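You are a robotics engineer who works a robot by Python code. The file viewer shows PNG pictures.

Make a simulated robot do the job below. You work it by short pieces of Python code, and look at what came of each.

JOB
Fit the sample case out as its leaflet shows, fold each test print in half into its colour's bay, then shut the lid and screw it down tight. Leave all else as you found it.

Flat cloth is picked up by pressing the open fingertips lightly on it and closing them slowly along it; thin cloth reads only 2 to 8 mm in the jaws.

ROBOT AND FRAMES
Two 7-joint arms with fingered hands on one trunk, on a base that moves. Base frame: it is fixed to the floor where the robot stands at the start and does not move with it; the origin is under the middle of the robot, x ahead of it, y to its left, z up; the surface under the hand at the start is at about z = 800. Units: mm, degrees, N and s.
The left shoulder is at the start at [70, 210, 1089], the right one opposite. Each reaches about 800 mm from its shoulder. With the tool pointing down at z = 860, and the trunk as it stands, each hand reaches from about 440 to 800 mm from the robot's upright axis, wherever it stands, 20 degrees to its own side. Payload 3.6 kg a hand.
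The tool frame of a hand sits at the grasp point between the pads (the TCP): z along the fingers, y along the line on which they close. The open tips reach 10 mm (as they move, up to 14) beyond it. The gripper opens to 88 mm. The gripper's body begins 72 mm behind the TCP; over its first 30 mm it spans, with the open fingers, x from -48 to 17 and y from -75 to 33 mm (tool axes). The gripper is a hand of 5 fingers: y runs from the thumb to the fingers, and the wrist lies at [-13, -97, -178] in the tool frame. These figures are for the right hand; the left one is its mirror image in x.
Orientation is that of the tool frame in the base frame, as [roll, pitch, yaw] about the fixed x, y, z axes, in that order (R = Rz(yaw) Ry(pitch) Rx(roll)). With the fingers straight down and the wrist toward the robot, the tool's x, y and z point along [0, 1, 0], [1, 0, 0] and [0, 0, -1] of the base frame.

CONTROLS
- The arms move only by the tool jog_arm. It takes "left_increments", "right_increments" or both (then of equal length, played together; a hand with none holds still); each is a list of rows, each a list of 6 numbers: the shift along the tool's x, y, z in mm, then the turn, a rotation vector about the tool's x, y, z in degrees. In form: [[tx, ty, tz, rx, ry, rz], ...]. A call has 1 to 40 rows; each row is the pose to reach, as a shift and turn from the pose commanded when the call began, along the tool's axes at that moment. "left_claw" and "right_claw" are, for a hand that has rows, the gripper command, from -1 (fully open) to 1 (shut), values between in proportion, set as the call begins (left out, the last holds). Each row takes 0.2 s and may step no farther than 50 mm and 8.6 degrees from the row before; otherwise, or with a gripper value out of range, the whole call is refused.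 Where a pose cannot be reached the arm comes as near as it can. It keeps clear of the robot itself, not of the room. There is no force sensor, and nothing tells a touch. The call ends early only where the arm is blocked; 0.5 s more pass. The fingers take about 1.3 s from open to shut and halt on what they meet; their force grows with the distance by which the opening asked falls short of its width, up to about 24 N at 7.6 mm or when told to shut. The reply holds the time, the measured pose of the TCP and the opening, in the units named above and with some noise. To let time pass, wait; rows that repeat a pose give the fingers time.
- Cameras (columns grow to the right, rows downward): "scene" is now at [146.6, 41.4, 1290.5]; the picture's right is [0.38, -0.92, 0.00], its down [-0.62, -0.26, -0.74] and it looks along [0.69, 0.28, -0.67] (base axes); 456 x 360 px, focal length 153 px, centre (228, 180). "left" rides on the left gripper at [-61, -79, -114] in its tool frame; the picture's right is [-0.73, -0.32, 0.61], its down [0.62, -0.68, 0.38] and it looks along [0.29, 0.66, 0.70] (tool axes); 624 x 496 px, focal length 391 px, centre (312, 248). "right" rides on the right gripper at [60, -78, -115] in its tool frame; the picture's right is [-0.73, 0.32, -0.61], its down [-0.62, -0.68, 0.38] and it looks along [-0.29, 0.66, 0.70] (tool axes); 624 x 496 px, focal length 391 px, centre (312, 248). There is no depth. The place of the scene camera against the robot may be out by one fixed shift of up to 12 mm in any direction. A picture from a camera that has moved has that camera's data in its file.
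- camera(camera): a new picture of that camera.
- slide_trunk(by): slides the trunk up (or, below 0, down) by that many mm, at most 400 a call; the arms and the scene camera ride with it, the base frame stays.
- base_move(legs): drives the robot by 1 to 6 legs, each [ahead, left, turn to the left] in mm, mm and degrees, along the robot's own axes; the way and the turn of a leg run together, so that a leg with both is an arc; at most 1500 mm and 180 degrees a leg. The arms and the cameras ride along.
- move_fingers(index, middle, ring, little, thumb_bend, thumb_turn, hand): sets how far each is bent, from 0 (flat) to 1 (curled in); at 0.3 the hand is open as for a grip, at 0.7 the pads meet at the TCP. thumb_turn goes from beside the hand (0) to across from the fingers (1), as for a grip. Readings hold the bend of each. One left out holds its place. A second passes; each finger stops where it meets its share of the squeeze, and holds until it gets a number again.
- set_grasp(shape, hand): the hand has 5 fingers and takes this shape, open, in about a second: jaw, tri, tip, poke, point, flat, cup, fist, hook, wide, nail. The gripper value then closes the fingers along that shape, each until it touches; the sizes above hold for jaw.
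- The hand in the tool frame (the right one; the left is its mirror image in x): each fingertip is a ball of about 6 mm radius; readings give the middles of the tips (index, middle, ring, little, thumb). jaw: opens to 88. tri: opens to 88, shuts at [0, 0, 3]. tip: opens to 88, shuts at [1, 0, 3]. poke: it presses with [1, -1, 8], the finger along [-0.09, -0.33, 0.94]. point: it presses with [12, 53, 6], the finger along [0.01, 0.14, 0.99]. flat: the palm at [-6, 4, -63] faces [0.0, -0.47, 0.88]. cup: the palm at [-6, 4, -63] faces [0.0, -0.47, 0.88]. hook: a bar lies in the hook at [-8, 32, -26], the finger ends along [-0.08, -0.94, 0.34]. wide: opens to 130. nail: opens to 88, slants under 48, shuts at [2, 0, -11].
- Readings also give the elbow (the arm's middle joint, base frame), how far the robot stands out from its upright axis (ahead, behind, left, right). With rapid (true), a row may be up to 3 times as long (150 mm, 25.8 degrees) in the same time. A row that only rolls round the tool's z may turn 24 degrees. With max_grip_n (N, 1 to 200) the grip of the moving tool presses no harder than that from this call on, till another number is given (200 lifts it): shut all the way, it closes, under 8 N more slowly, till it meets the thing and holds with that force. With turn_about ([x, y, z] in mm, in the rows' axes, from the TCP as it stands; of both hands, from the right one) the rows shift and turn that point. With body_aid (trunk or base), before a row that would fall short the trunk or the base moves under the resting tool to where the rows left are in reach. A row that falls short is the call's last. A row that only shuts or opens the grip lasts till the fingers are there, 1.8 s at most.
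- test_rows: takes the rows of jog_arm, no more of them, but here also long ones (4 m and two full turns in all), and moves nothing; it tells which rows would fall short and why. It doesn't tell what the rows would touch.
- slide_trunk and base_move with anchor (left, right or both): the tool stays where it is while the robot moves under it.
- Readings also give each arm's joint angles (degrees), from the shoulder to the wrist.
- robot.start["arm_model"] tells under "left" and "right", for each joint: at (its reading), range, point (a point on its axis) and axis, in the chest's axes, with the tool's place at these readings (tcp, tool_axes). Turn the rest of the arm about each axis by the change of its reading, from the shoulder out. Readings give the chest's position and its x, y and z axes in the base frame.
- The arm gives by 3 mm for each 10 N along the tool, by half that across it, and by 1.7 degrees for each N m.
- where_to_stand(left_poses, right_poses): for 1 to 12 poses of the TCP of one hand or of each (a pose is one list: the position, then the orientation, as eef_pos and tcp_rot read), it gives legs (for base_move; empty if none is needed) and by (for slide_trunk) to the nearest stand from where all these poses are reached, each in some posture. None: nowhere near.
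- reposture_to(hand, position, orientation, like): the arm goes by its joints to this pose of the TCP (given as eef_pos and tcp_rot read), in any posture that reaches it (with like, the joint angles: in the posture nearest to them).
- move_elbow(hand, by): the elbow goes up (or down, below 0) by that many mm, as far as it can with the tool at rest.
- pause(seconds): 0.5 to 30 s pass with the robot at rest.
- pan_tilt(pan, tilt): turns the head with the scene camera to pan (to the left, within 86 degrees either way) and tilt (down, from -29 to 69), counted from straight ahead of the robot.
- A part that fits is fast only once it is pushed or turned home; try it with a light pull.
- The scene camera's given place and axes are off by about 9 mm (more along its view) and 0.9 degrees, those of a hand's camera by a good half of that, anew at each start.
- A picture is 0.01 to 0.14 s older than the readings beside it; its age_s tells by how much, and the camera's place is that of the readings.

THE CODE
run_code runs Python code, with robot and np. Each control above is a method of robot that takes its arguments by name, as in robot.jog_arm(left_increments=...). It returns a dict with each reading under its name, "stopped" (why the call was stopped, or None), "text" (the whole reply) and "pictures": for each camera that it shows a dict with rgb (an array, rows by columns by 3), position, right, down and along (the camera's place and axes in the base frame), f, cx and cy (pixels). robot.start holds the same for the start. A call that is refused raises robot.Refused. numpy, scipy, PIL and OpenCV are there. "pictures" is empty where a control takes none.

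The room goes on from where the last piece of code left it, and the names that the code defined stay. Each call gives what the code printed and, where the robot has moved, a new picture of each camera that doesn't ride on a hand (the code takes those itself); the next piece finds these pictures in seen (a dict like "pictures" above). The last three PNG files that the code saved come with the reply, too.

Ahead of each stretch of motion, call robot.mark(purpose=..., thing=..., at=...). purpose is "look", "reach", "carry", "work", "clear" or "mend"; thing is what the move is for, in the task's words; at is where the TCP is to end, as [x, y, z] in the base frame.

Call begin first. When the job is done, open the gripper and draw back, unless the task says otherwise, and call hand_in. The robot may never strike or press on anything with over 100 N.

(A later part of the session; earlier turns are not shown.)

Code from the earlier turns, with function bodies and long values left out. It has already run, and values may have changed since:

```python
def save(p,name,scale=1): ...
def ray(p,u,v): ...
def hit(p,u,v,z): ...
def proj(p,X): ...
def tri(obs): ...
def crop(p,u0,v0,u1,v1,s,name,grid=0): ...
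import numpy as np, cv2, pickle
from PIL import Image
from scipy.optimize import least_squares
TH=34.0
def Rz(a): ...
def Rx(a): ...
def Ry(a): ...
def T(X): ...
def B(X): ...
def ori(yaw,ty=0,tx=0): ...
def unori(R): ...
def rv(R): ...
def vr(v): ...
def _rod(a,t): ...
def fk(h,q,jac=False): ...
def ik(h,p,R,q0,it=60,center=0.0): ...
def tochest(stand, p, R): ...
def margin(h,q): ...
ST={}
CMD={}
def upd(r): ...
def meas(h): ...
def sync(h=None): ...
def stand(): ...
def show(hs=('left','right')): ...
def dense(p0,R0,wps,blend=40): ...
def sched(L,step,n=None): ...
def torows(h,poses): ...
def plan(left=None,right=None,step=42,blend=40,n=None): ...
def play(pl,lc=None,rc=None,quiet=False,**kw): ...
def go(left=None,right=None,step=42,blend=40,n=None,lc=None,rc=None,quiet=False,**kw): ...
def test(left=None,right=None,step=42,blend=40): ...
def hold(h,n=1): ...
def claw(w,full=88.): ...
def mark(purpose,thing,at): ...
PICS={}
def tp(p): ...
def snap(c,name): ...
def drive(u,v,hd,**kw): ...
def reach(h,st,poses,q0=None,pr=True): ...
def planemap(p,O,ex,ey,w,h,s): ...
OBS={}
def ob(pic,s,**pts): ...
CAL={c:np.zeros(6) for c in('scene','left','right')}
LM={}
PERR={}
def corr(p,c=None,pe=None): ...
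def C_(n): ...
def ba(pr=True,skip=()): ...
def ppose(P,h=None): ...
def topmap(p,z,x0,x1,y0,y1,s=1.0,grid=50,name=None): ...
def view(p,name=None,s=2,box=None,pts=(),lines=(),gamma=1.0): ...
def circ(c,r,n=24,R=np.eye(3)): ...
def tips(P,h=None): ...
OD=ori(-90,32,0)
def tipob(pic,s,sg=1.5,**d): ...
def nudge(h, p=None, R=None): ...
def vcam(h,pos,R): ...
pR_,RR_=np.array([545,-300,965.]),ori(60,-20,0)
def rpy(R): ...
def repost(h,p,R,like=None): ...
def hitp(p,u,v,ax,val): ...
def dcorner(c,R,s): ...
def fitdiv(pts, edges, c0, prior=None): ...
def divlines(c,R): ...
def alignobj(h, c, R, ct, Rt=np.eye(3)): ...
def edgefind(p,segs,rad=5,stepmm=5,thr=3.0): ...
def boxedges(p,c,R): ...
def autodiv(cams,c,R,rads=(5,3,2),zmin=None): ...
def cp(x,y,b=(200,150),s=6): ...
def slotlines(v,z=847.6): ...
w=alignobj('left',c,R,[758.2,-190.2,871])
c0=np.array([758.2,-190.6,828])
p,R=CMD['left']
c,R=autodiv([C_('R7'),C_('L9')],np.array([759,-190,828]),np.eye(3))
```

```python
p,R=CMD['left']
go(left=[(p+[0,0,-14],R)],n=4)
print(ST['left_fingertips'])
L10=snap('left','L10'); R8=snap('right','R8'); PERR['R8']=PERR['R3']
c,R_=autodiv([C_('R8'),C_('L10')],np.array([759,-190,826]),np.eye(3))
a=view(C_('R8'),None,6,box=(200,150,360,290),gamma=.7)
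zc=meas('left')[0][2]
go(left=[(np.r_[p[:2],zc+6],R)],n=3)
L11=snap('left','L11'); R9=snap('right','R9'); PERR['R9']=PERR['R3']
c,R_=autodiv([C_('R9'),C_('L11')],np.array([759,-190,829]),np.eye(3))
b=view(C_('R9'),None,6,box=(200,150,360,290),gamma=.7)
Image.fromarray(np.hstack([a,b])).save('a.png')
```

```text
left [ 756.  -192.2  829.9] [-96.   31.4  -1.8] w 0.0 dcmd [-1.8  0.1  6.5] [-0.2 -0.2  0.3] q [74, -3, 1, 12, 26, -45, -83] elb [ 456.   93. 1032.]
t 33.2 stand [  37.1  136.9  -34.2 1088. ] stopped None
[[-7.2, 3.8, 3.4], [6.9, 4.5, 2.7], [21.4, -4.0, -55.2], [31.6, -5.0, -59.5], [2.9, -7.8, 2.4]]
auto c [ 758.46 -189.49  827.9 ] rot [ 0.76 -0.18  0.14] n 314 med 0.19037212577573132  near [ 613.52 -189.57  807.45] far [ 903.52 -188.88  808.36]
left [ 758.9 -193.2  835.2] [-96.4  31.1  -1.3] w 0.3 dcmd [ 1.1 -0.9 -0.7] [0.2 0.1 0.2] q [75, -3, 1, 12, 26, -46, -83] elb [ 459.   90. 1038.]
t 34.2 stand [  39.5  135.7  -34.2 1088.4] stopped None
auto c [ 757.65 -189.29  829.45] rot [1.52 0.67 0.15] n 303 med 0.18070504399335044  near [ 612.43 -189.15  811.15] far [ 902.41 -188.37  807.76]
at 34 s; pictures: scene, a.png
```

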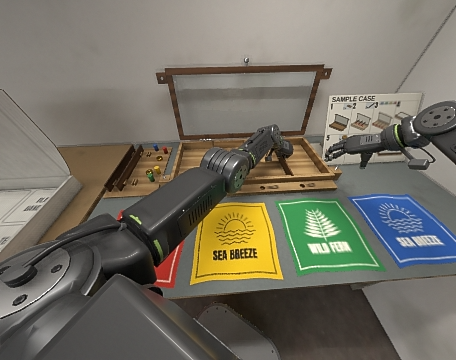

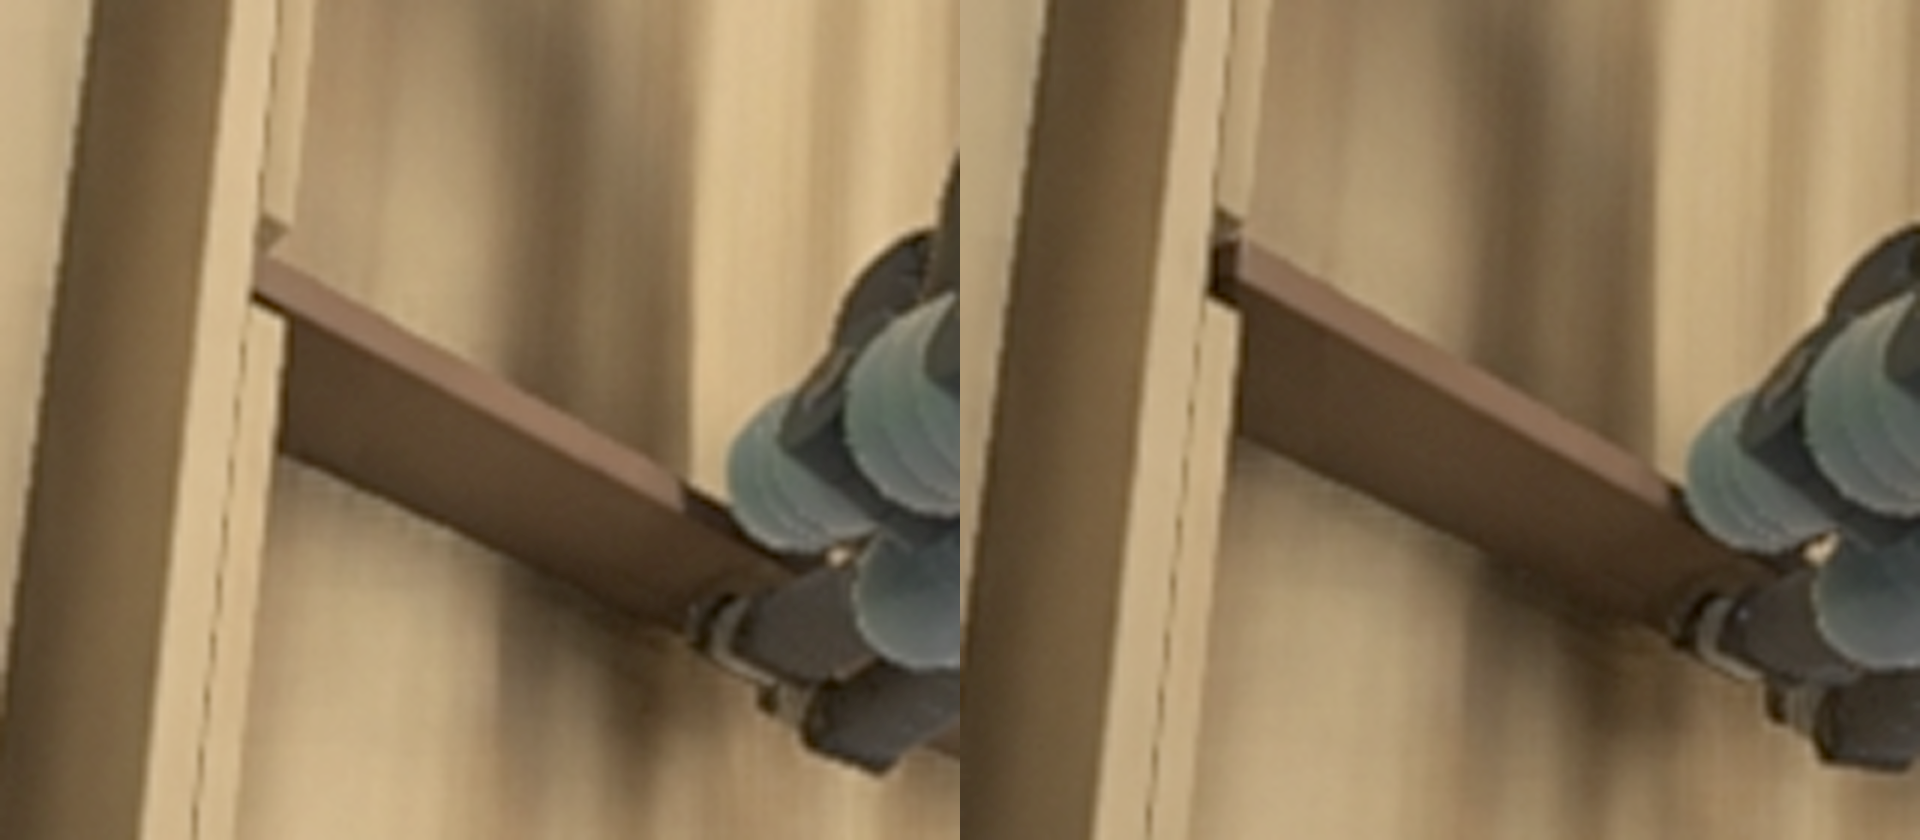

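```python
p,R=CMD['left']
go(left=[(p+[0,0,-8],R)],n=2)
mark("clear","first divider",(740,-170,910))
p,R=CMD['left']
play({'left':[(p+[0,0,2],R),(p+[0,0,3],R)]+plan(left=[(p+[-6,0,45],R),((735,-150,915),OD)],step=30)['left']},lc=claw(24))
S5=snap('scene','S5'); R10=snap('right','R10'); PERR['R10']=PERR['R3']
view(C_('R10'),'a.png',2,lines=divlines(np.array([758.5,-190,827.7]),np.eye(3)))
for st in [(38,205,-34,1089),(38,225,-34,1089)]:
    print(st)
    reach('left',st,[((740,300,915),OD),((762,510,833),OD),((762,552,833),OD),((758,134,833),OD),((758,-28,833),ori(-97,31,0))],q0=np.array([86,104,-95,74,137,-56,-114.]))
```

```text
left [ 756.9 -193.4  830.8] [-96.2  31.3  -1.3] w 0.3 dcmd [-0.9 -1.1  2.9] [ 0.2 -0.1  0.4] q [75, -3, 4, 12, 24, -45, -84] elb [ 459.   90. 1038.]
t 35.0 stand [  38.   136.8  -34.2 1089.5] stopped None
left [ 736.  -148.5  917. ] [-90.2  31.9  -0. ] w 23.5 dcmd [1.  1.5 2. ] [ 0.   0.1 -0.2] q [60, 7, -17, 61, 27, -72, -54] elb [456. 138. 962.]
t 37.6 stand [  39.2  136.6  -34.2 1088.3] stopped None
(38, 205, -34, 1089)
   [740 300 915] [-90.  32.   0.] q [73, 87, -75, 94, 104, -42, -66] e 0.0 0.0 m 39 elb [ 419.  567. 1084.]
   [762 510 833] [-90.  32.   0.] q [61, 91, -84, 60, 153, -51, -126] e 0.0 0.0 m 11 elb [ 401.  582. 1081.]
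   [762 552 833] [-90.  32.   0.] q [47, 89, -72, 48, 157, -59, -133] e 0.0 0.0 m 7 elb [ 408.  576. 1074.]
   [758 134 833] [-90.  32.   0.] q [60, 59, -65, 83, 75, -40, -45] e 0.0 0.0 m 41 elb [ 486.  454. 1011.]
   [758 -28 833] [-97.  31.   0.] q [68, 31, -65, 57, 75, -44, -55] e 0.0 0.0 m 37 elb [ 503.  304. 1000.]
(38, 225, -34, 1089)
   [740 300 915] [-90.  32.   0.] q [73, 85, -75, 95, 100, -42, -62] e 0.0 0.0 m 39 elb [ 427.  579. 1081.]
   [762 510 833] [-90.  32.   0.] q [61, 91, -83, 64, 150, -48, -123] e 0.0 0.0 m 14 elb [ 401.  602. 1082.]
   [762 552 833] [-90.  32.   0.] q [54, 90, -78, 54, 155, -55, -130] e 0.0 0.0 m 9 elb [ 404.  600. 1079.]
   [758 134 833] [-90.  32.   0.] q [65, 56, -71, 81, 74, -39, -42] e 0.0 0.0 m 42 elb [ 493.  459. 1017.]
   [758 -28 833] [-97.  31.   0.] q [71, 27, -67, 52, 76, -43, -56] e 0.0 0.0 m 38 elb [ 502.  302. 1006.]
at 38 s; pictures: scene, a.png
```

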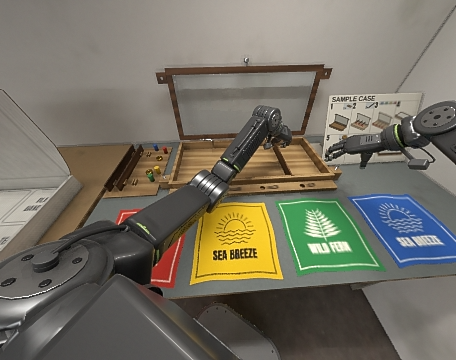

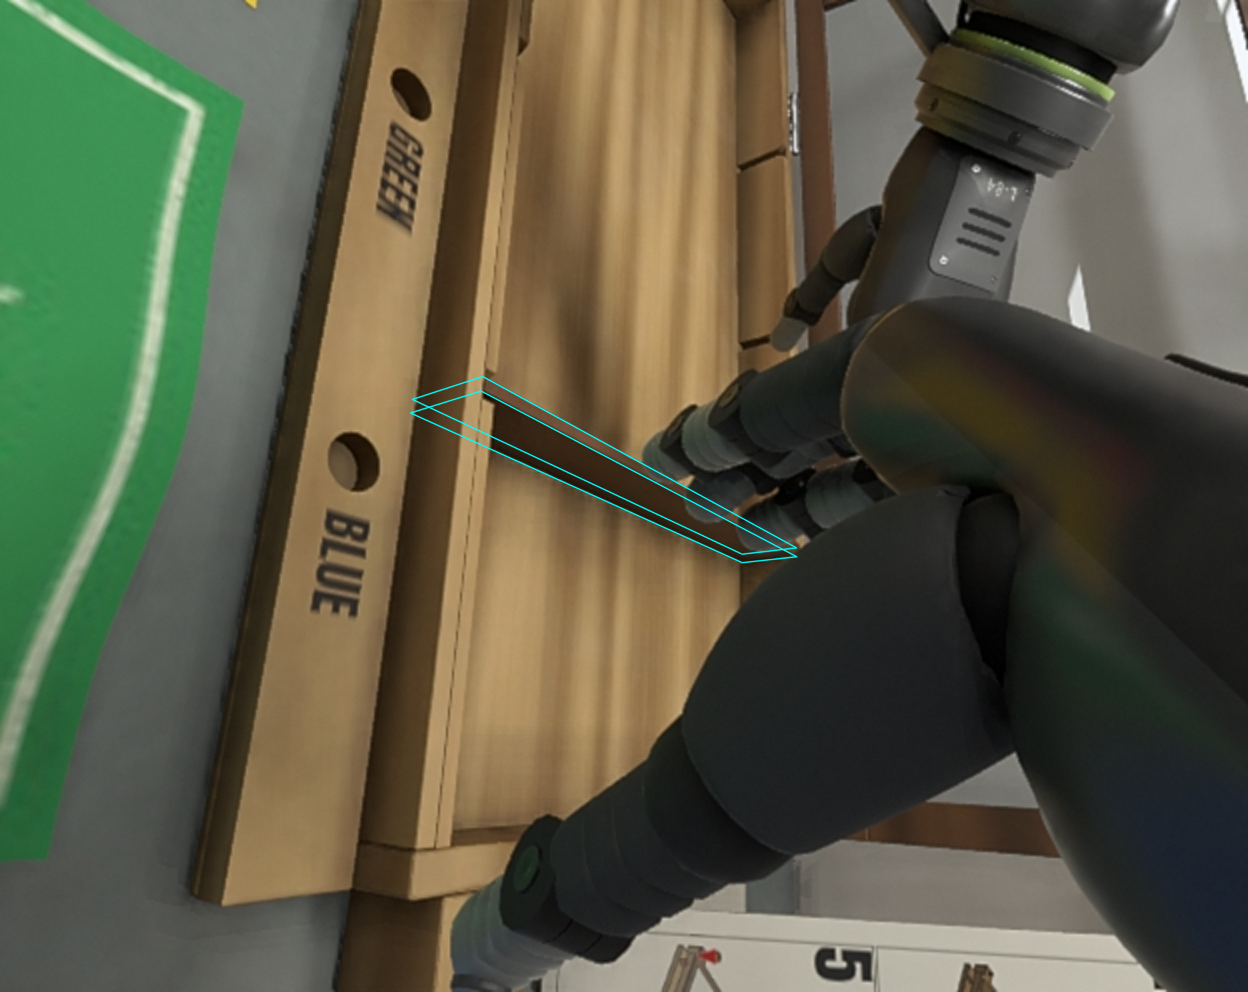

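```python
print(tri([(C_('S3'),213/3,527/3),(C_('S2'),128/3,512/3)]))
print(tri([(C_('S3'),248/3,557/3),(C_('S2'),165/3,545/3)]))
s1=corr(PICS['S1'])
print(hit(s1,531/3,420/3,880),hit(s1,538/3,452/3,825))
for uv in [(455,160),(322,156),(470,220)]:
    print(hitp(s1,uv[0]/3,uv[1]/3,0,700))
view(C_('S5'),'a.png',3);
```

```text
(array([676.08, 714.48, 853.65]), [array([ 0.1, -0.3]), array([-0.1,  0.3])])
(array([666.5 , 699.01, 799.26]), [array([-0.1,  0.2]), array([ 0.1, -0.2])])
[655.21 675.42 880.  ] [639.54 658.75 825.  ]
[ 700.    754.7  1250.06]
[ 700.   1108.83 1250.91]
[ 700.    756.69 1177.98]
at 38 s; pictures: a.png
```

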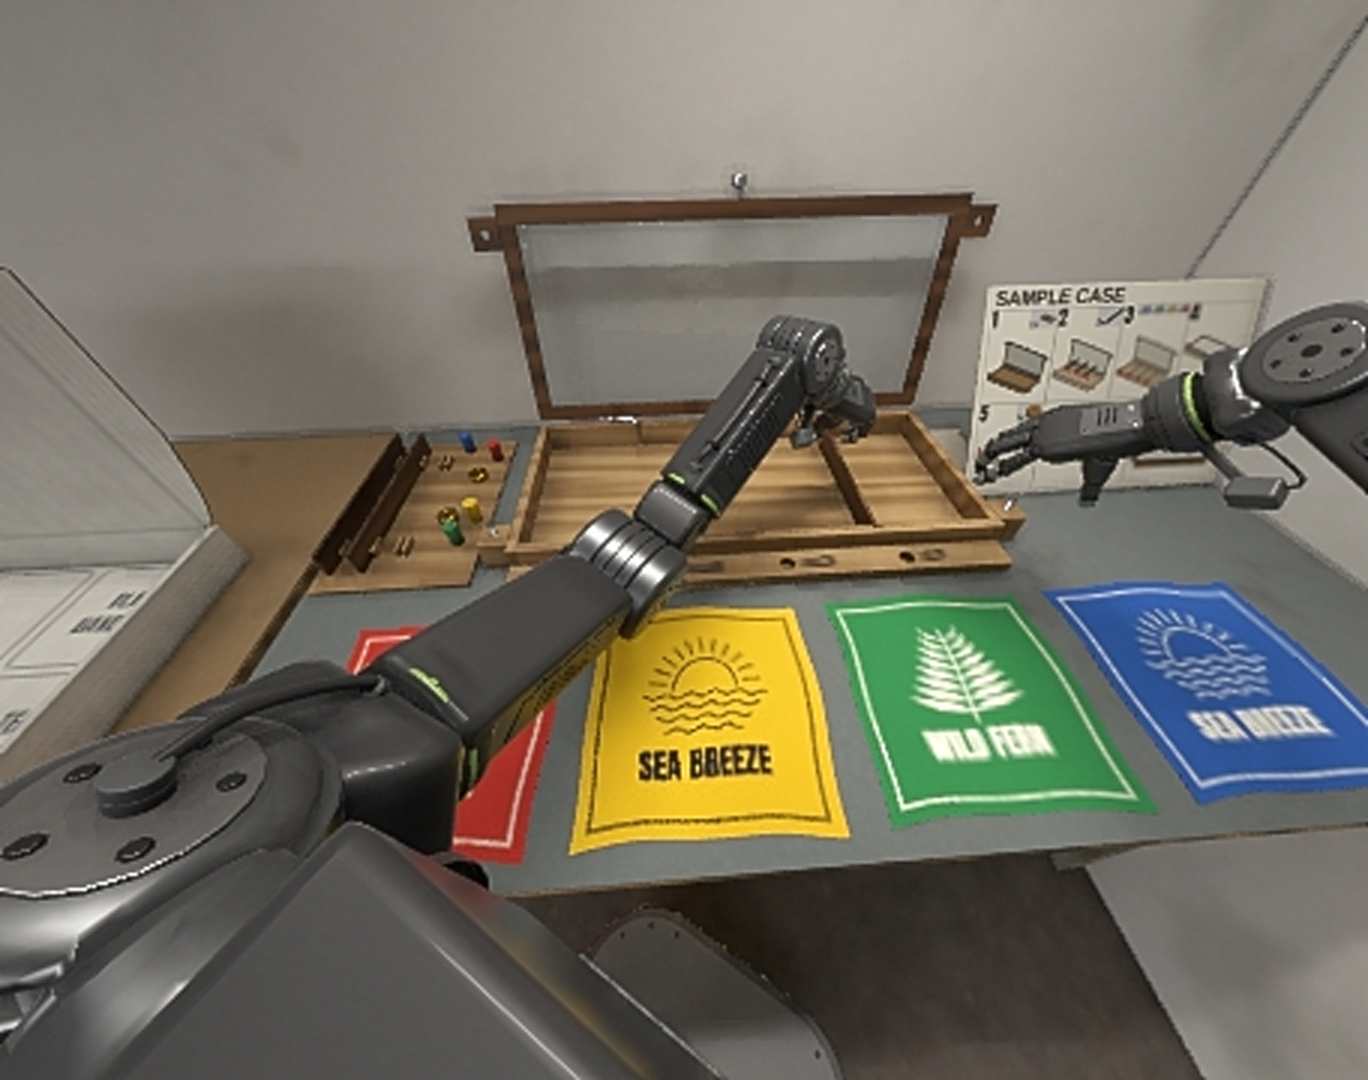

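```python
def drive(u,v,hd,**kw):
    x,y,h=ST['robot x, y, heading']; d=Rz(h).T@(B([u,v,0])-[x,y,0]); dh=hd+TH-h
    old={k:meas(k) for k in CMD}
    r=upd(robot.base_move(legs=[[float(d[0]),float(d[1]),float(dh)]],**kw))
    for k in CMD:
        p,R=meas(k); dR=R@old[k][1].T
        CMD[k]=(p+dR@(CMD[k][0]-old[k][0]),dR@CMD[k][1])
    if r['stopped']: print(r['text'][:500]); sync()
    print('stand',stand()); return r
print(hit(C_('S5'),248/3,557/3,800),hit(C_('S5'),112/3,728/3,800))
mark("reach","second divider",(762,510,833))
drive(32,218,-34)
go(left=[((735,420,915),OD),((740,509.5,885),OD)],right=[((545,-150,965),RR_)],lc=claw(22))
L12=snap('left','L12'); R11=snap('right','R11'); S6=snap('scene','S6')
c2=np.array([763,510,825.])
view(C_('L12'),'a.png',2,pts=list(LM.values()),lines=divlines(c2,np.eye(3))); view(C_('R11'),'b.png',2,pts=list(LM.values()),lines=slotlines(-28.2)); view(C_('S6'),'c.png',3)
c,R=autodiv([C_('L12')],c2,np.eye(3))
```

```text
[667.55 695.68 800.  ] [420.25 688.75 800.  ]
stand [  34.67  216.29  -33.9  1090.  ]
left [740.8 507.2 886.4] [-90.2  31.9   0.1] w 22.1 dcmd [ 0.8 -2.3  1.4] [ 0.1  0.1 -0.1] q [-19, 71, 39, 73, 104, -70, -99] elb [ 368.  605. 1002.]
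right [ 546.7 -148.7  967.1] [ 59.9 -19.8   0. ] w 87.6 dcmd [1.7 1.3 2.1] [ 0.1  0.2 -0.1] q [89, 23, -78, 69, 102, -63, -58] elb [ 163. -238. 1089.]
t 43.8 stand [  33.5  218.2  -33.9 1089. ] stopped None
auto c [780.47 505.82 820.11] rot [ 1.93  0.17 -0.08] n 268 med 0.04564727563434734  near [635.42 506.68 800.55] far [925.41 506.31 799.7 ]
at 44 s; pictures: scene, a.png, b.png, c.png
```

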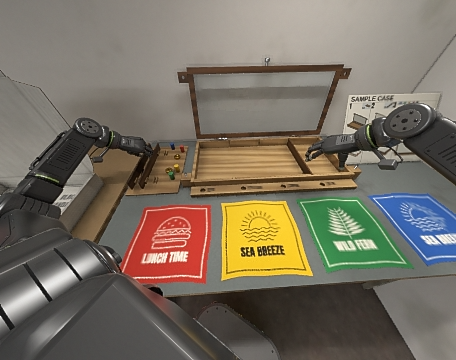

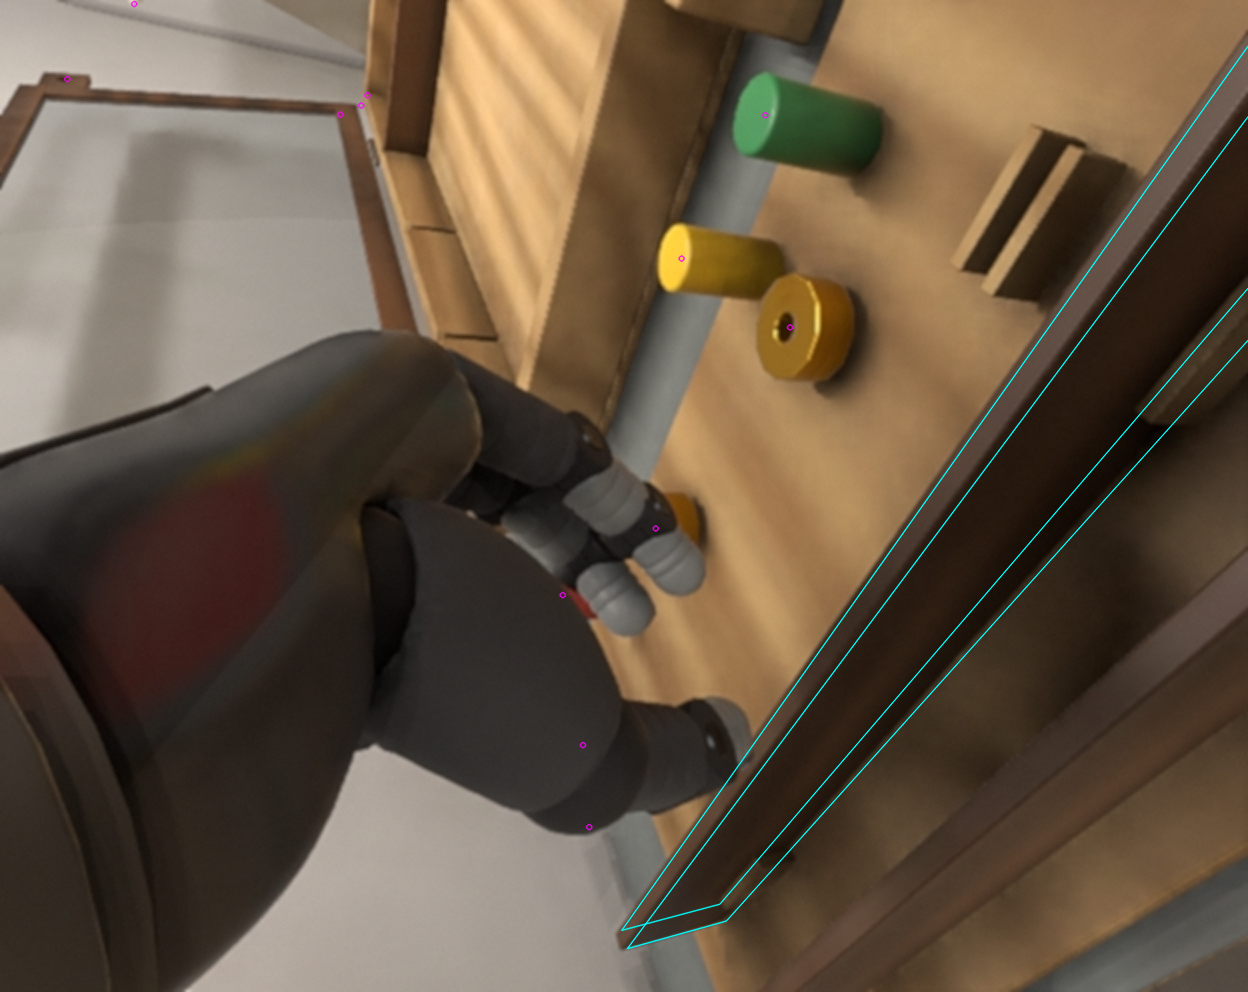

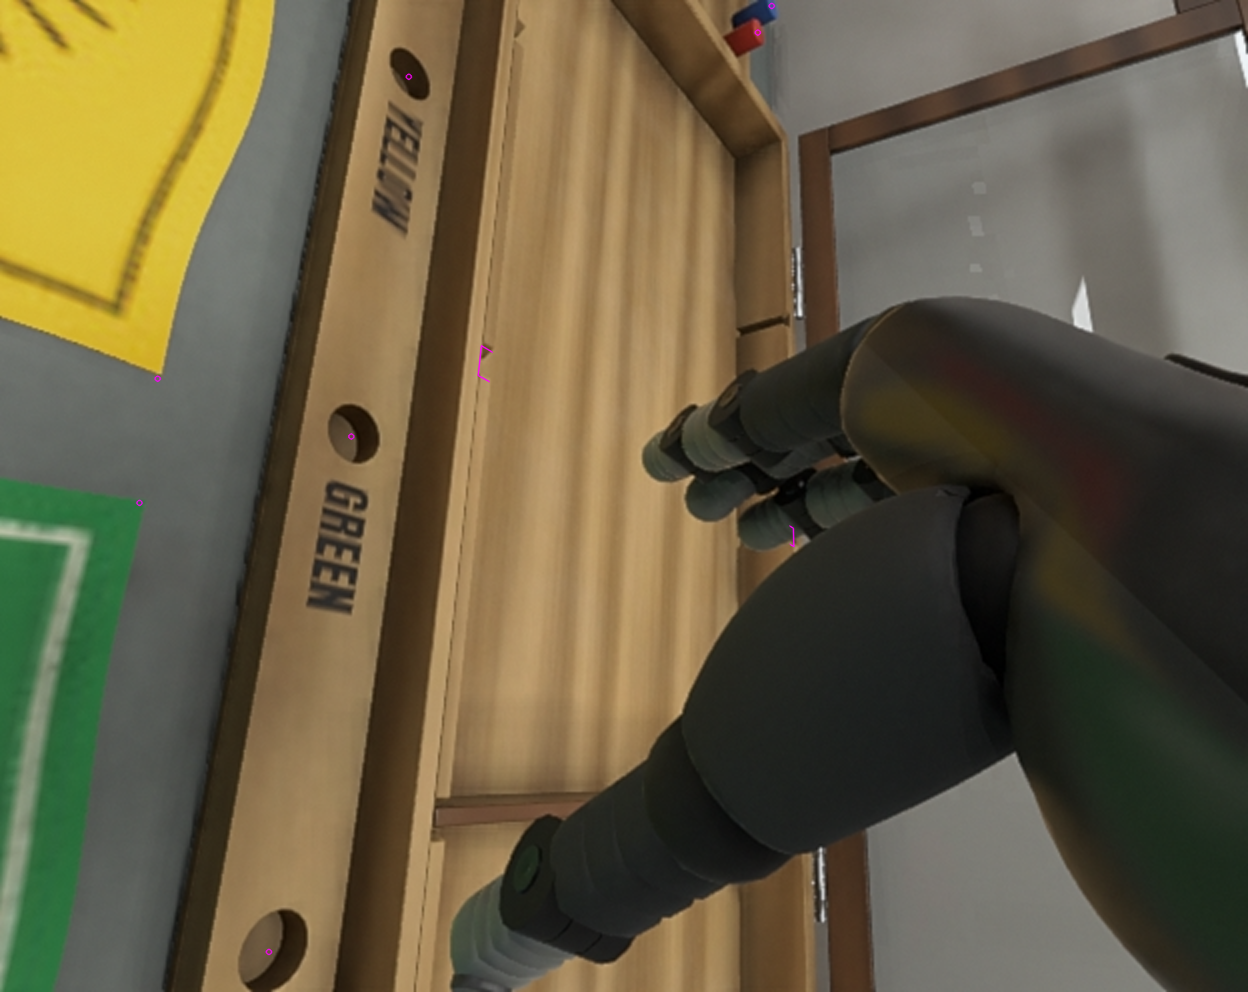

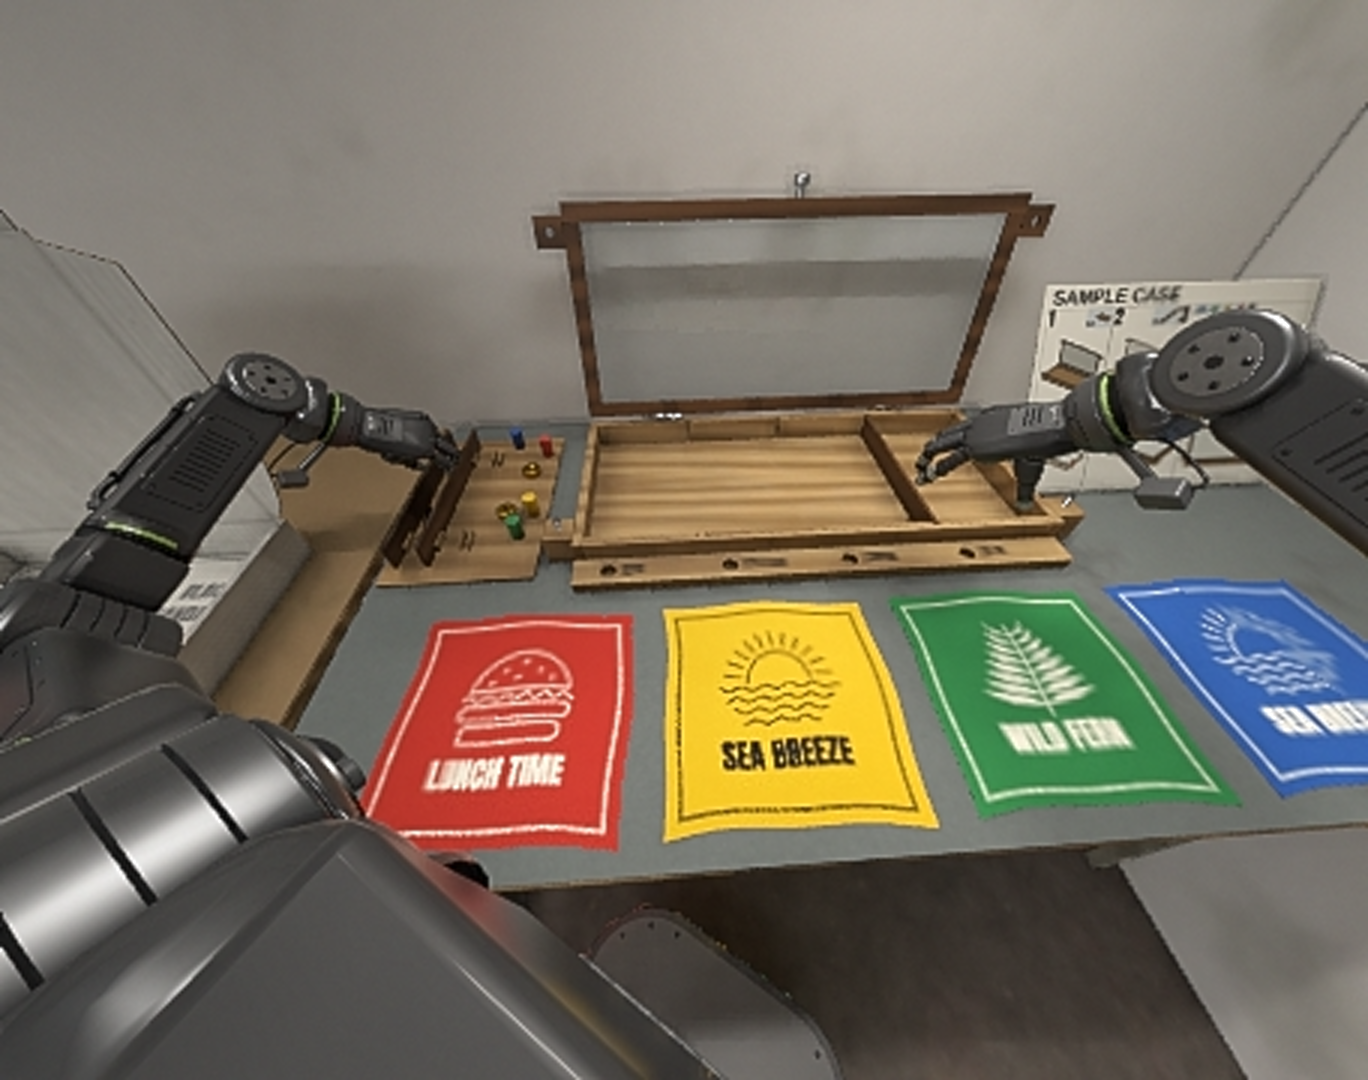

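```python
ob('L12',2,pG=(757,115),pY=(674,258),nutB=(785,326),earR=(65,76),lidBR=(358,104),lidBRi=(337,112))
ob('R11',2,hY=(409,74),hG=(353,433),hB=(273,950),yTR=(161,375),gTL=(143,501),pR=(756,33))
ba(pr=False); print(CAL,PERR['L12'],PERR['R11'])
g=np.array([762,510,833.])
go(left=[(g+[-6,0,28],OD),(g,OD)],step=25,blend=15)
play({'left':hold('left',3)},lc=1)
mark("carry","second divider",(758,-28,835))
OD2=ori(-96.5,31.2,-1.3)
go(left=[(g+[0,0,40],OD),(g+[-2,-5,78],OD),((755,350,912),OD),((755,20,905),OD2),((756,-30.5,885),OD2)],step=36,blend=25)
print(ST['left_fingertips'])
L13=snap('left','L13'); R12=snap('right','R12'); PERR['R12']=PERR['R11']
c0=np.array([757,-28.2,876])
view(C_('R12'),'a.png',6,box=(200,130,360,270),gamma=.7,lines=divlines(c0,np.eye(3))+slotlines(-28.2)); view(C_('L13'),'b.png',2,lines=divlines(c0,np.eye(3)));
```

```text
{'scene': array([ 4.47,  5.76,  6.26,  0.35, -0.56,  0.1 ]), 'left': array([-6.35,  0.13, -4.19,  0.46, -0.67,  0.15]), 'right': array([ 0.12, -0.05,  6.02, -0.46, -0.14,  0.08])} [-0.26  0.42 -0.89  0.08  0.04  0.07] [-0.12 -0.33 -0.27  0.02  0.   -0.04]
left [765.3 510.5 835.6] [-90.1  31.9   0. ] w 22.1 dcmd [3.3 0.5 2.6] [ 0.   0.1 -0.1] q [-5, 72, 17, 62, 109, -65, -109] elb [ 389.  588. 1001.]
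t 45.1 stand [  33.7  218.2  -33.9 1089. ] stopped None
left [765.5 509.8 835.6] [-90.2  31.9  -0. ] w 1.3 dcmd [ 3.5 -0.2  2.6] [ 0.   0.1 -0.2] q [-5, 72, 17, 62, 109, -65, -109] elb [385. 587. 999.]
t 47.0 stand [  33.8  217.8  -33.9 1088.9] stopped None
left [757.9 -28.6 887. ] [-96.8  31.1  -1. ] w 1.0 dcmd [1.9 1.9 2. ] [ 0.3  0.1 -0.1] q [65, 23, -40, 57, 58, -59, -58] elb [490. 291. 988.]
t 52.2 stand [  34.5  215.9  -33.9 1088.8] stopped None
[[-7.0, 5.6, 3.8], [7.1, 5.2, 3.0], [22.3, -2.8, -54.5], [31.0, -5.3, -58.5], [0.4, -7.1, 1.2]]
at 52 s; pictures: scene, a.png, b.png
```

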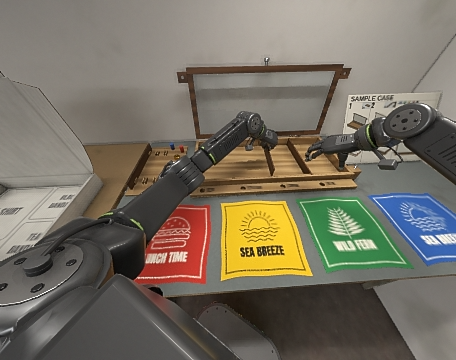

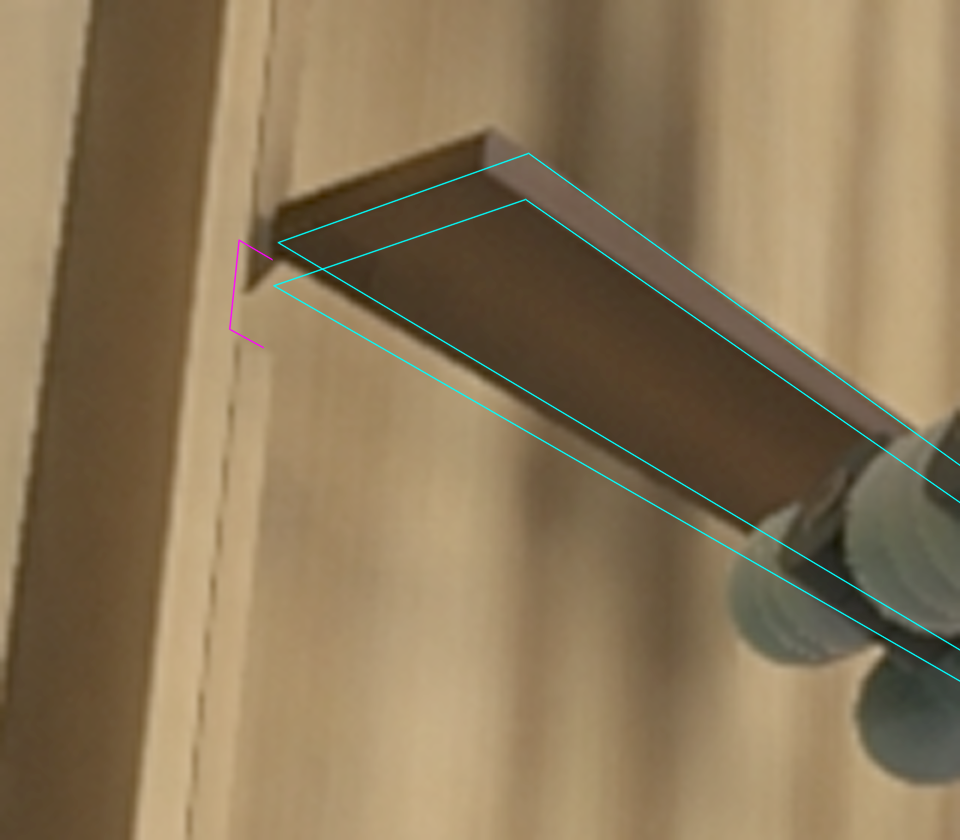

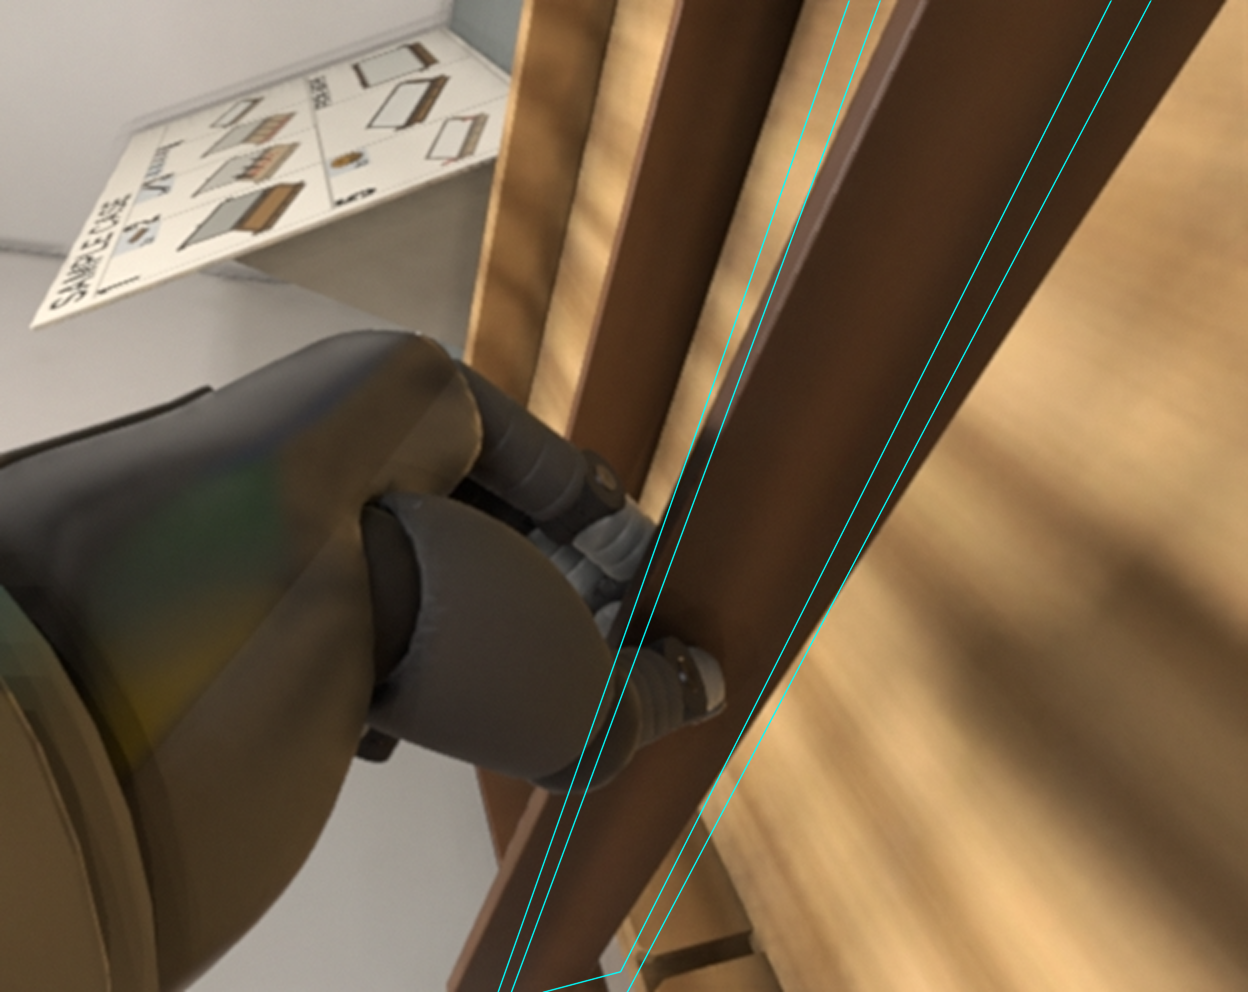

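```python
def locate(n,pr=True):
    ks=[k for p,k in OBS if p==n and k in LM]; X=np.array([LM[k] for k in ks]); uv=np.array([OBS[(n,k)] for k in ks])
    s=least_squares(lambda e:np.r_[((proj(corr(PICS[n],None,e),X)-uv)/.5).ravel(),e/([1]*3+[.15]*3)],np.zeros(6),loss='soft_l1',f_scale=2)
    PERR[n]=s.x
    if pr: print(n,'perr',s.x,'res',np.round(np.linalg.norm(proj(C_(n),X)-uv,axis=1),1))
def track(a,b,keys=None):
    ks=[k for p,k in OBS if p==a and (keys is None or k in keys)]
    uv=np.array([OBS[(a,k)] for k in ks],np.float32)-.5
    g=[cv2.cvtColor(PICS[n]['rgb'],cv2.COLOR_RGB2GRAY) for n in(a,b)]
    q,st,err=cv2.calcOpticalFlowPyrLK(g[0],g[1],uv[:,None],None,winSize=(25,25),maxLevel=1)
    for k,x,s_,e in zip(ks,q[:,0],st[:,0],err[:,0]):
        if s_ and e<8: OBS[(b,k)]=tuple(x+.5)
track('R11','R12',['hY','hG','hB','yTR','gTL']); locate('R12')
ob('L13',2,lfTL=(30,329),lf5=(329,150),lfTR=(133,131),lfb2=(505,96)); locate('L13')
view(C_('R11'),'a.png',10,box=(220,155,280,205),gamma=.8,lines=slotlines(-28.2))
view(C_('L13'),'b.png',6,box=(210,400,410,496),gamma=.7)
r3,l5=C_('R12'),C_('L13'); b=(200,130)
print('rear slot',hit(l5,757/2,953/2,808),hit(l5,752/2,932/2,808))
c,R=fitdiv([(r3,(-1,1,1),cp(490,126,b)),(r3,(-1,-1,1),cp(484,172,b))],
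 [(r3,(1,1),cp(915,428,b)),(r3,(-1,1),cp(862,447,b)),(r3,(-1,-1),cp(750,535,b)),(r3,(-1,-1),cp(285,258,b)),(l5,(1,1),(463,0)),(l5,(1,1),(231,490)),(l5,(-1,1),(453,0)),(l5,(-1,1),(224,486)),(l5,(1,-1),(613,0)),(l5,(1,-1),(300,480))],c0)
c,R=autodiv([r3,l5],c,R,rads=(3,2))
view(r3,'c.png',6,box=(200,130,360,270),gamma=.7,lines=divlines(c,R)+slotlines(-28.2));
```

```text
R12 perr [-0.75 -0.17 -0.66  0.09  0.07  0.1 ] res [0.5 0.5 0.7 0.2 7.7]
L13 perr [ 0.55  1.13 -0.93 -0.06  0.33 -0.03] res [0.7 5.8 0.6 5.8]
rear slot [899.13 -24.32 808.  ] [896.54 -29.8  808.  ]
fit c [756.64 -26.94 877.96] rot [ 4.45 -3.55 -2.49] res [ 0.1  0.1 -0.2 -0.  -0.1  1.9 -0.6 -0.6  0.4 -0.6 -3.6  1.2  1.  -0.2]
 near bottom [613.32 -18.78 849.34] far bottom [902.49 -32.06 866.77]
auto c [757.39 -26.94 878.12] rot [ 3.59 -3.53 -2.54] n 300 med 0.168407481072958  near [614.06 -19.01 849.47] far [903.23 -32.42 866.91]
at 52 s; pictures: a.png, b.png, c.png
```

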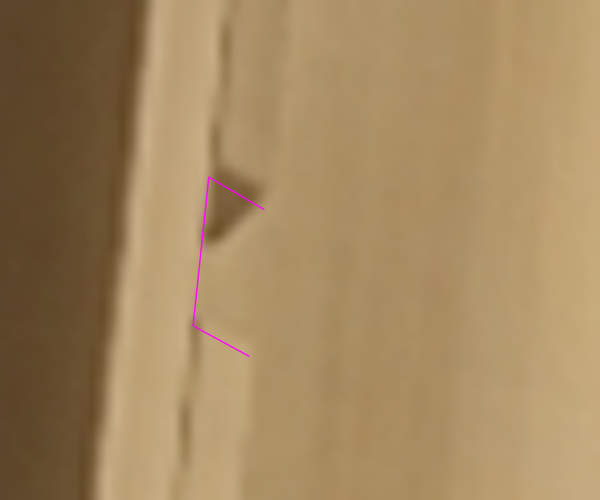

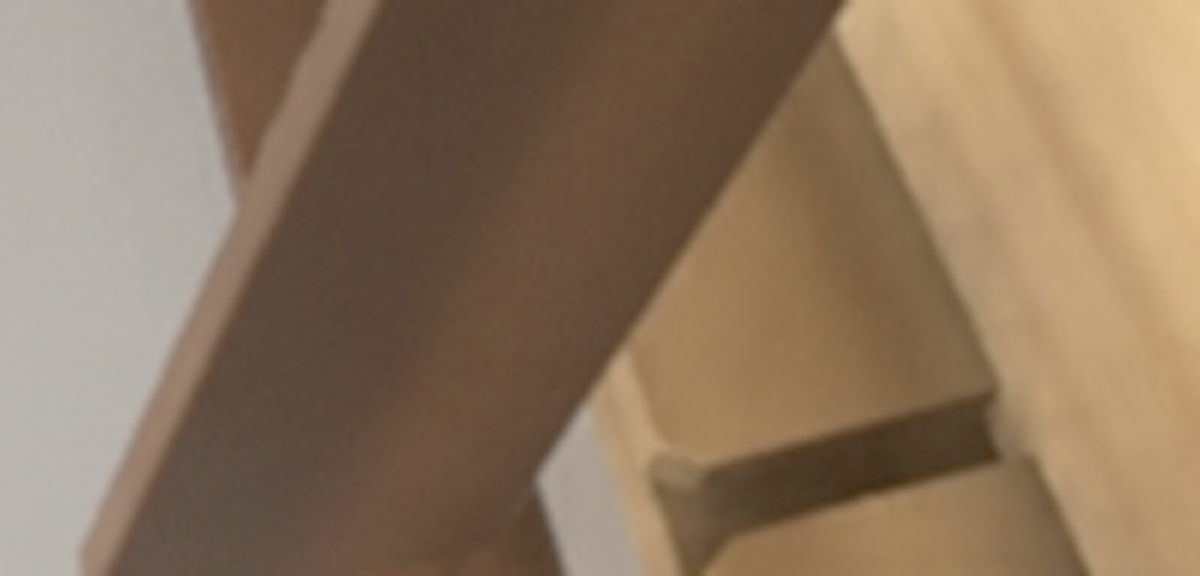

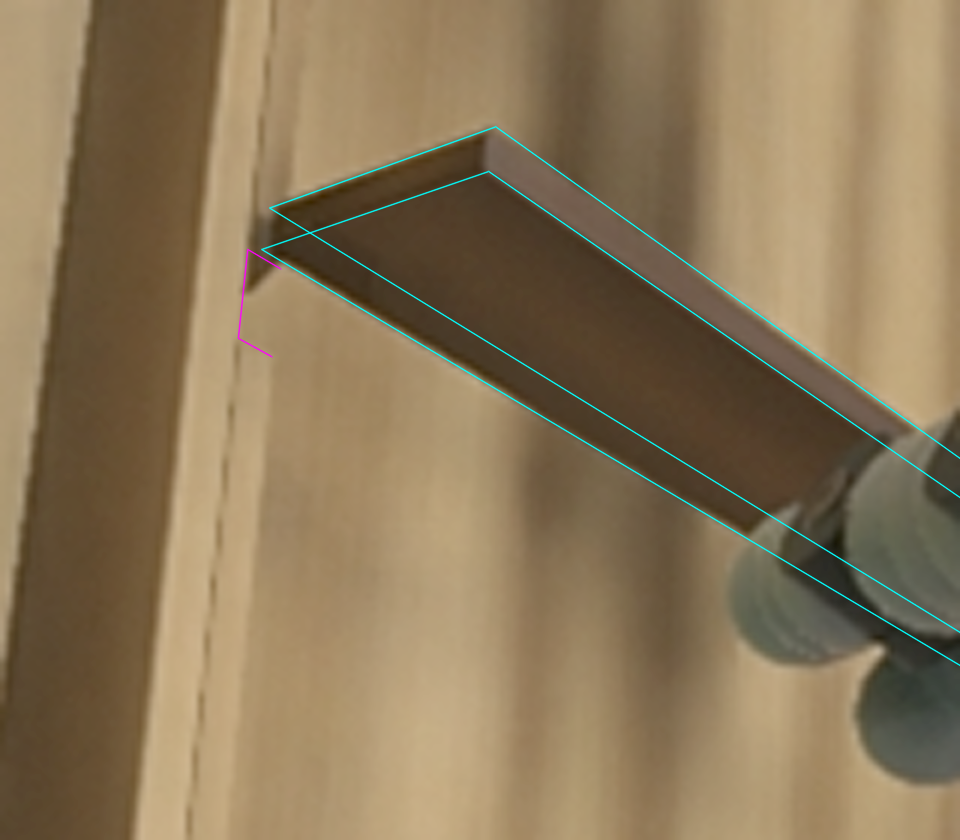

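```python
del OBS[('L13','lf5')],OBS[('L13','lfb2')],OBS[('R12','gTL')]; PERR['L13']=np.zeros(6)
c,R=autodiv([C_('R12'),C_('L13')],c,R,rads=(4,2))
c0=np.array([758.6,-27.8,873.5])
w=alignobj('left',c,R,c0)
go(left=[w],n=3)
L14=snap('left','L14'); R13=snap('right','R13'); track('R11','R13',['hY','hG','hB','yTR']); locate('R13')
c,R=autodiv([C_('R13'),C_('L14')],c0,np.eye(3),rads=(7,5,3,2))
view(C_('R13'),'a.png',6,box=(200,130,360,270),gamma=.7,lines=divlines(c,R)+slotlines(-27.8)); view(C_('L14'),'b.png',2,lines=divlines(c,R)+slotlines(-27.8)+slotlines(-27.8,808));
```

```text
auto c [759.04 -25.96 877.09] rot [ 3.61 -3.77 -2.69] n 177 med 0.10988954998334555  near [615.86 -17.64 847.85] far [904.91 -31.83 866.49]
left [757.4 -29.  883.7] [-91.8  27.7  -5.6] w 1.0 dcmd [1.1 2.8 2.1] [ 0.1 -0.  -0.1] q [64, 23, -38, 56, 60, -58, -56] elb [488. 290. 980.]
t 53.1 stand [  34.6  216.   -33.9 1088.8] stopped None
R13 perr [-0.73  0.28 -0.5   0.07  0.08  0.04] res [0.2 0.2 0.2 0.4]
auto c [756.3  -27.68 875.19] rot [ 0.17 -0.22  0.02] n 304 med 0.11277669669580667  near [611.37 -27.67 854.64] far [901.37 -27.57 855.74]
at 53 s; pictures: scene, a.png, b.png
```

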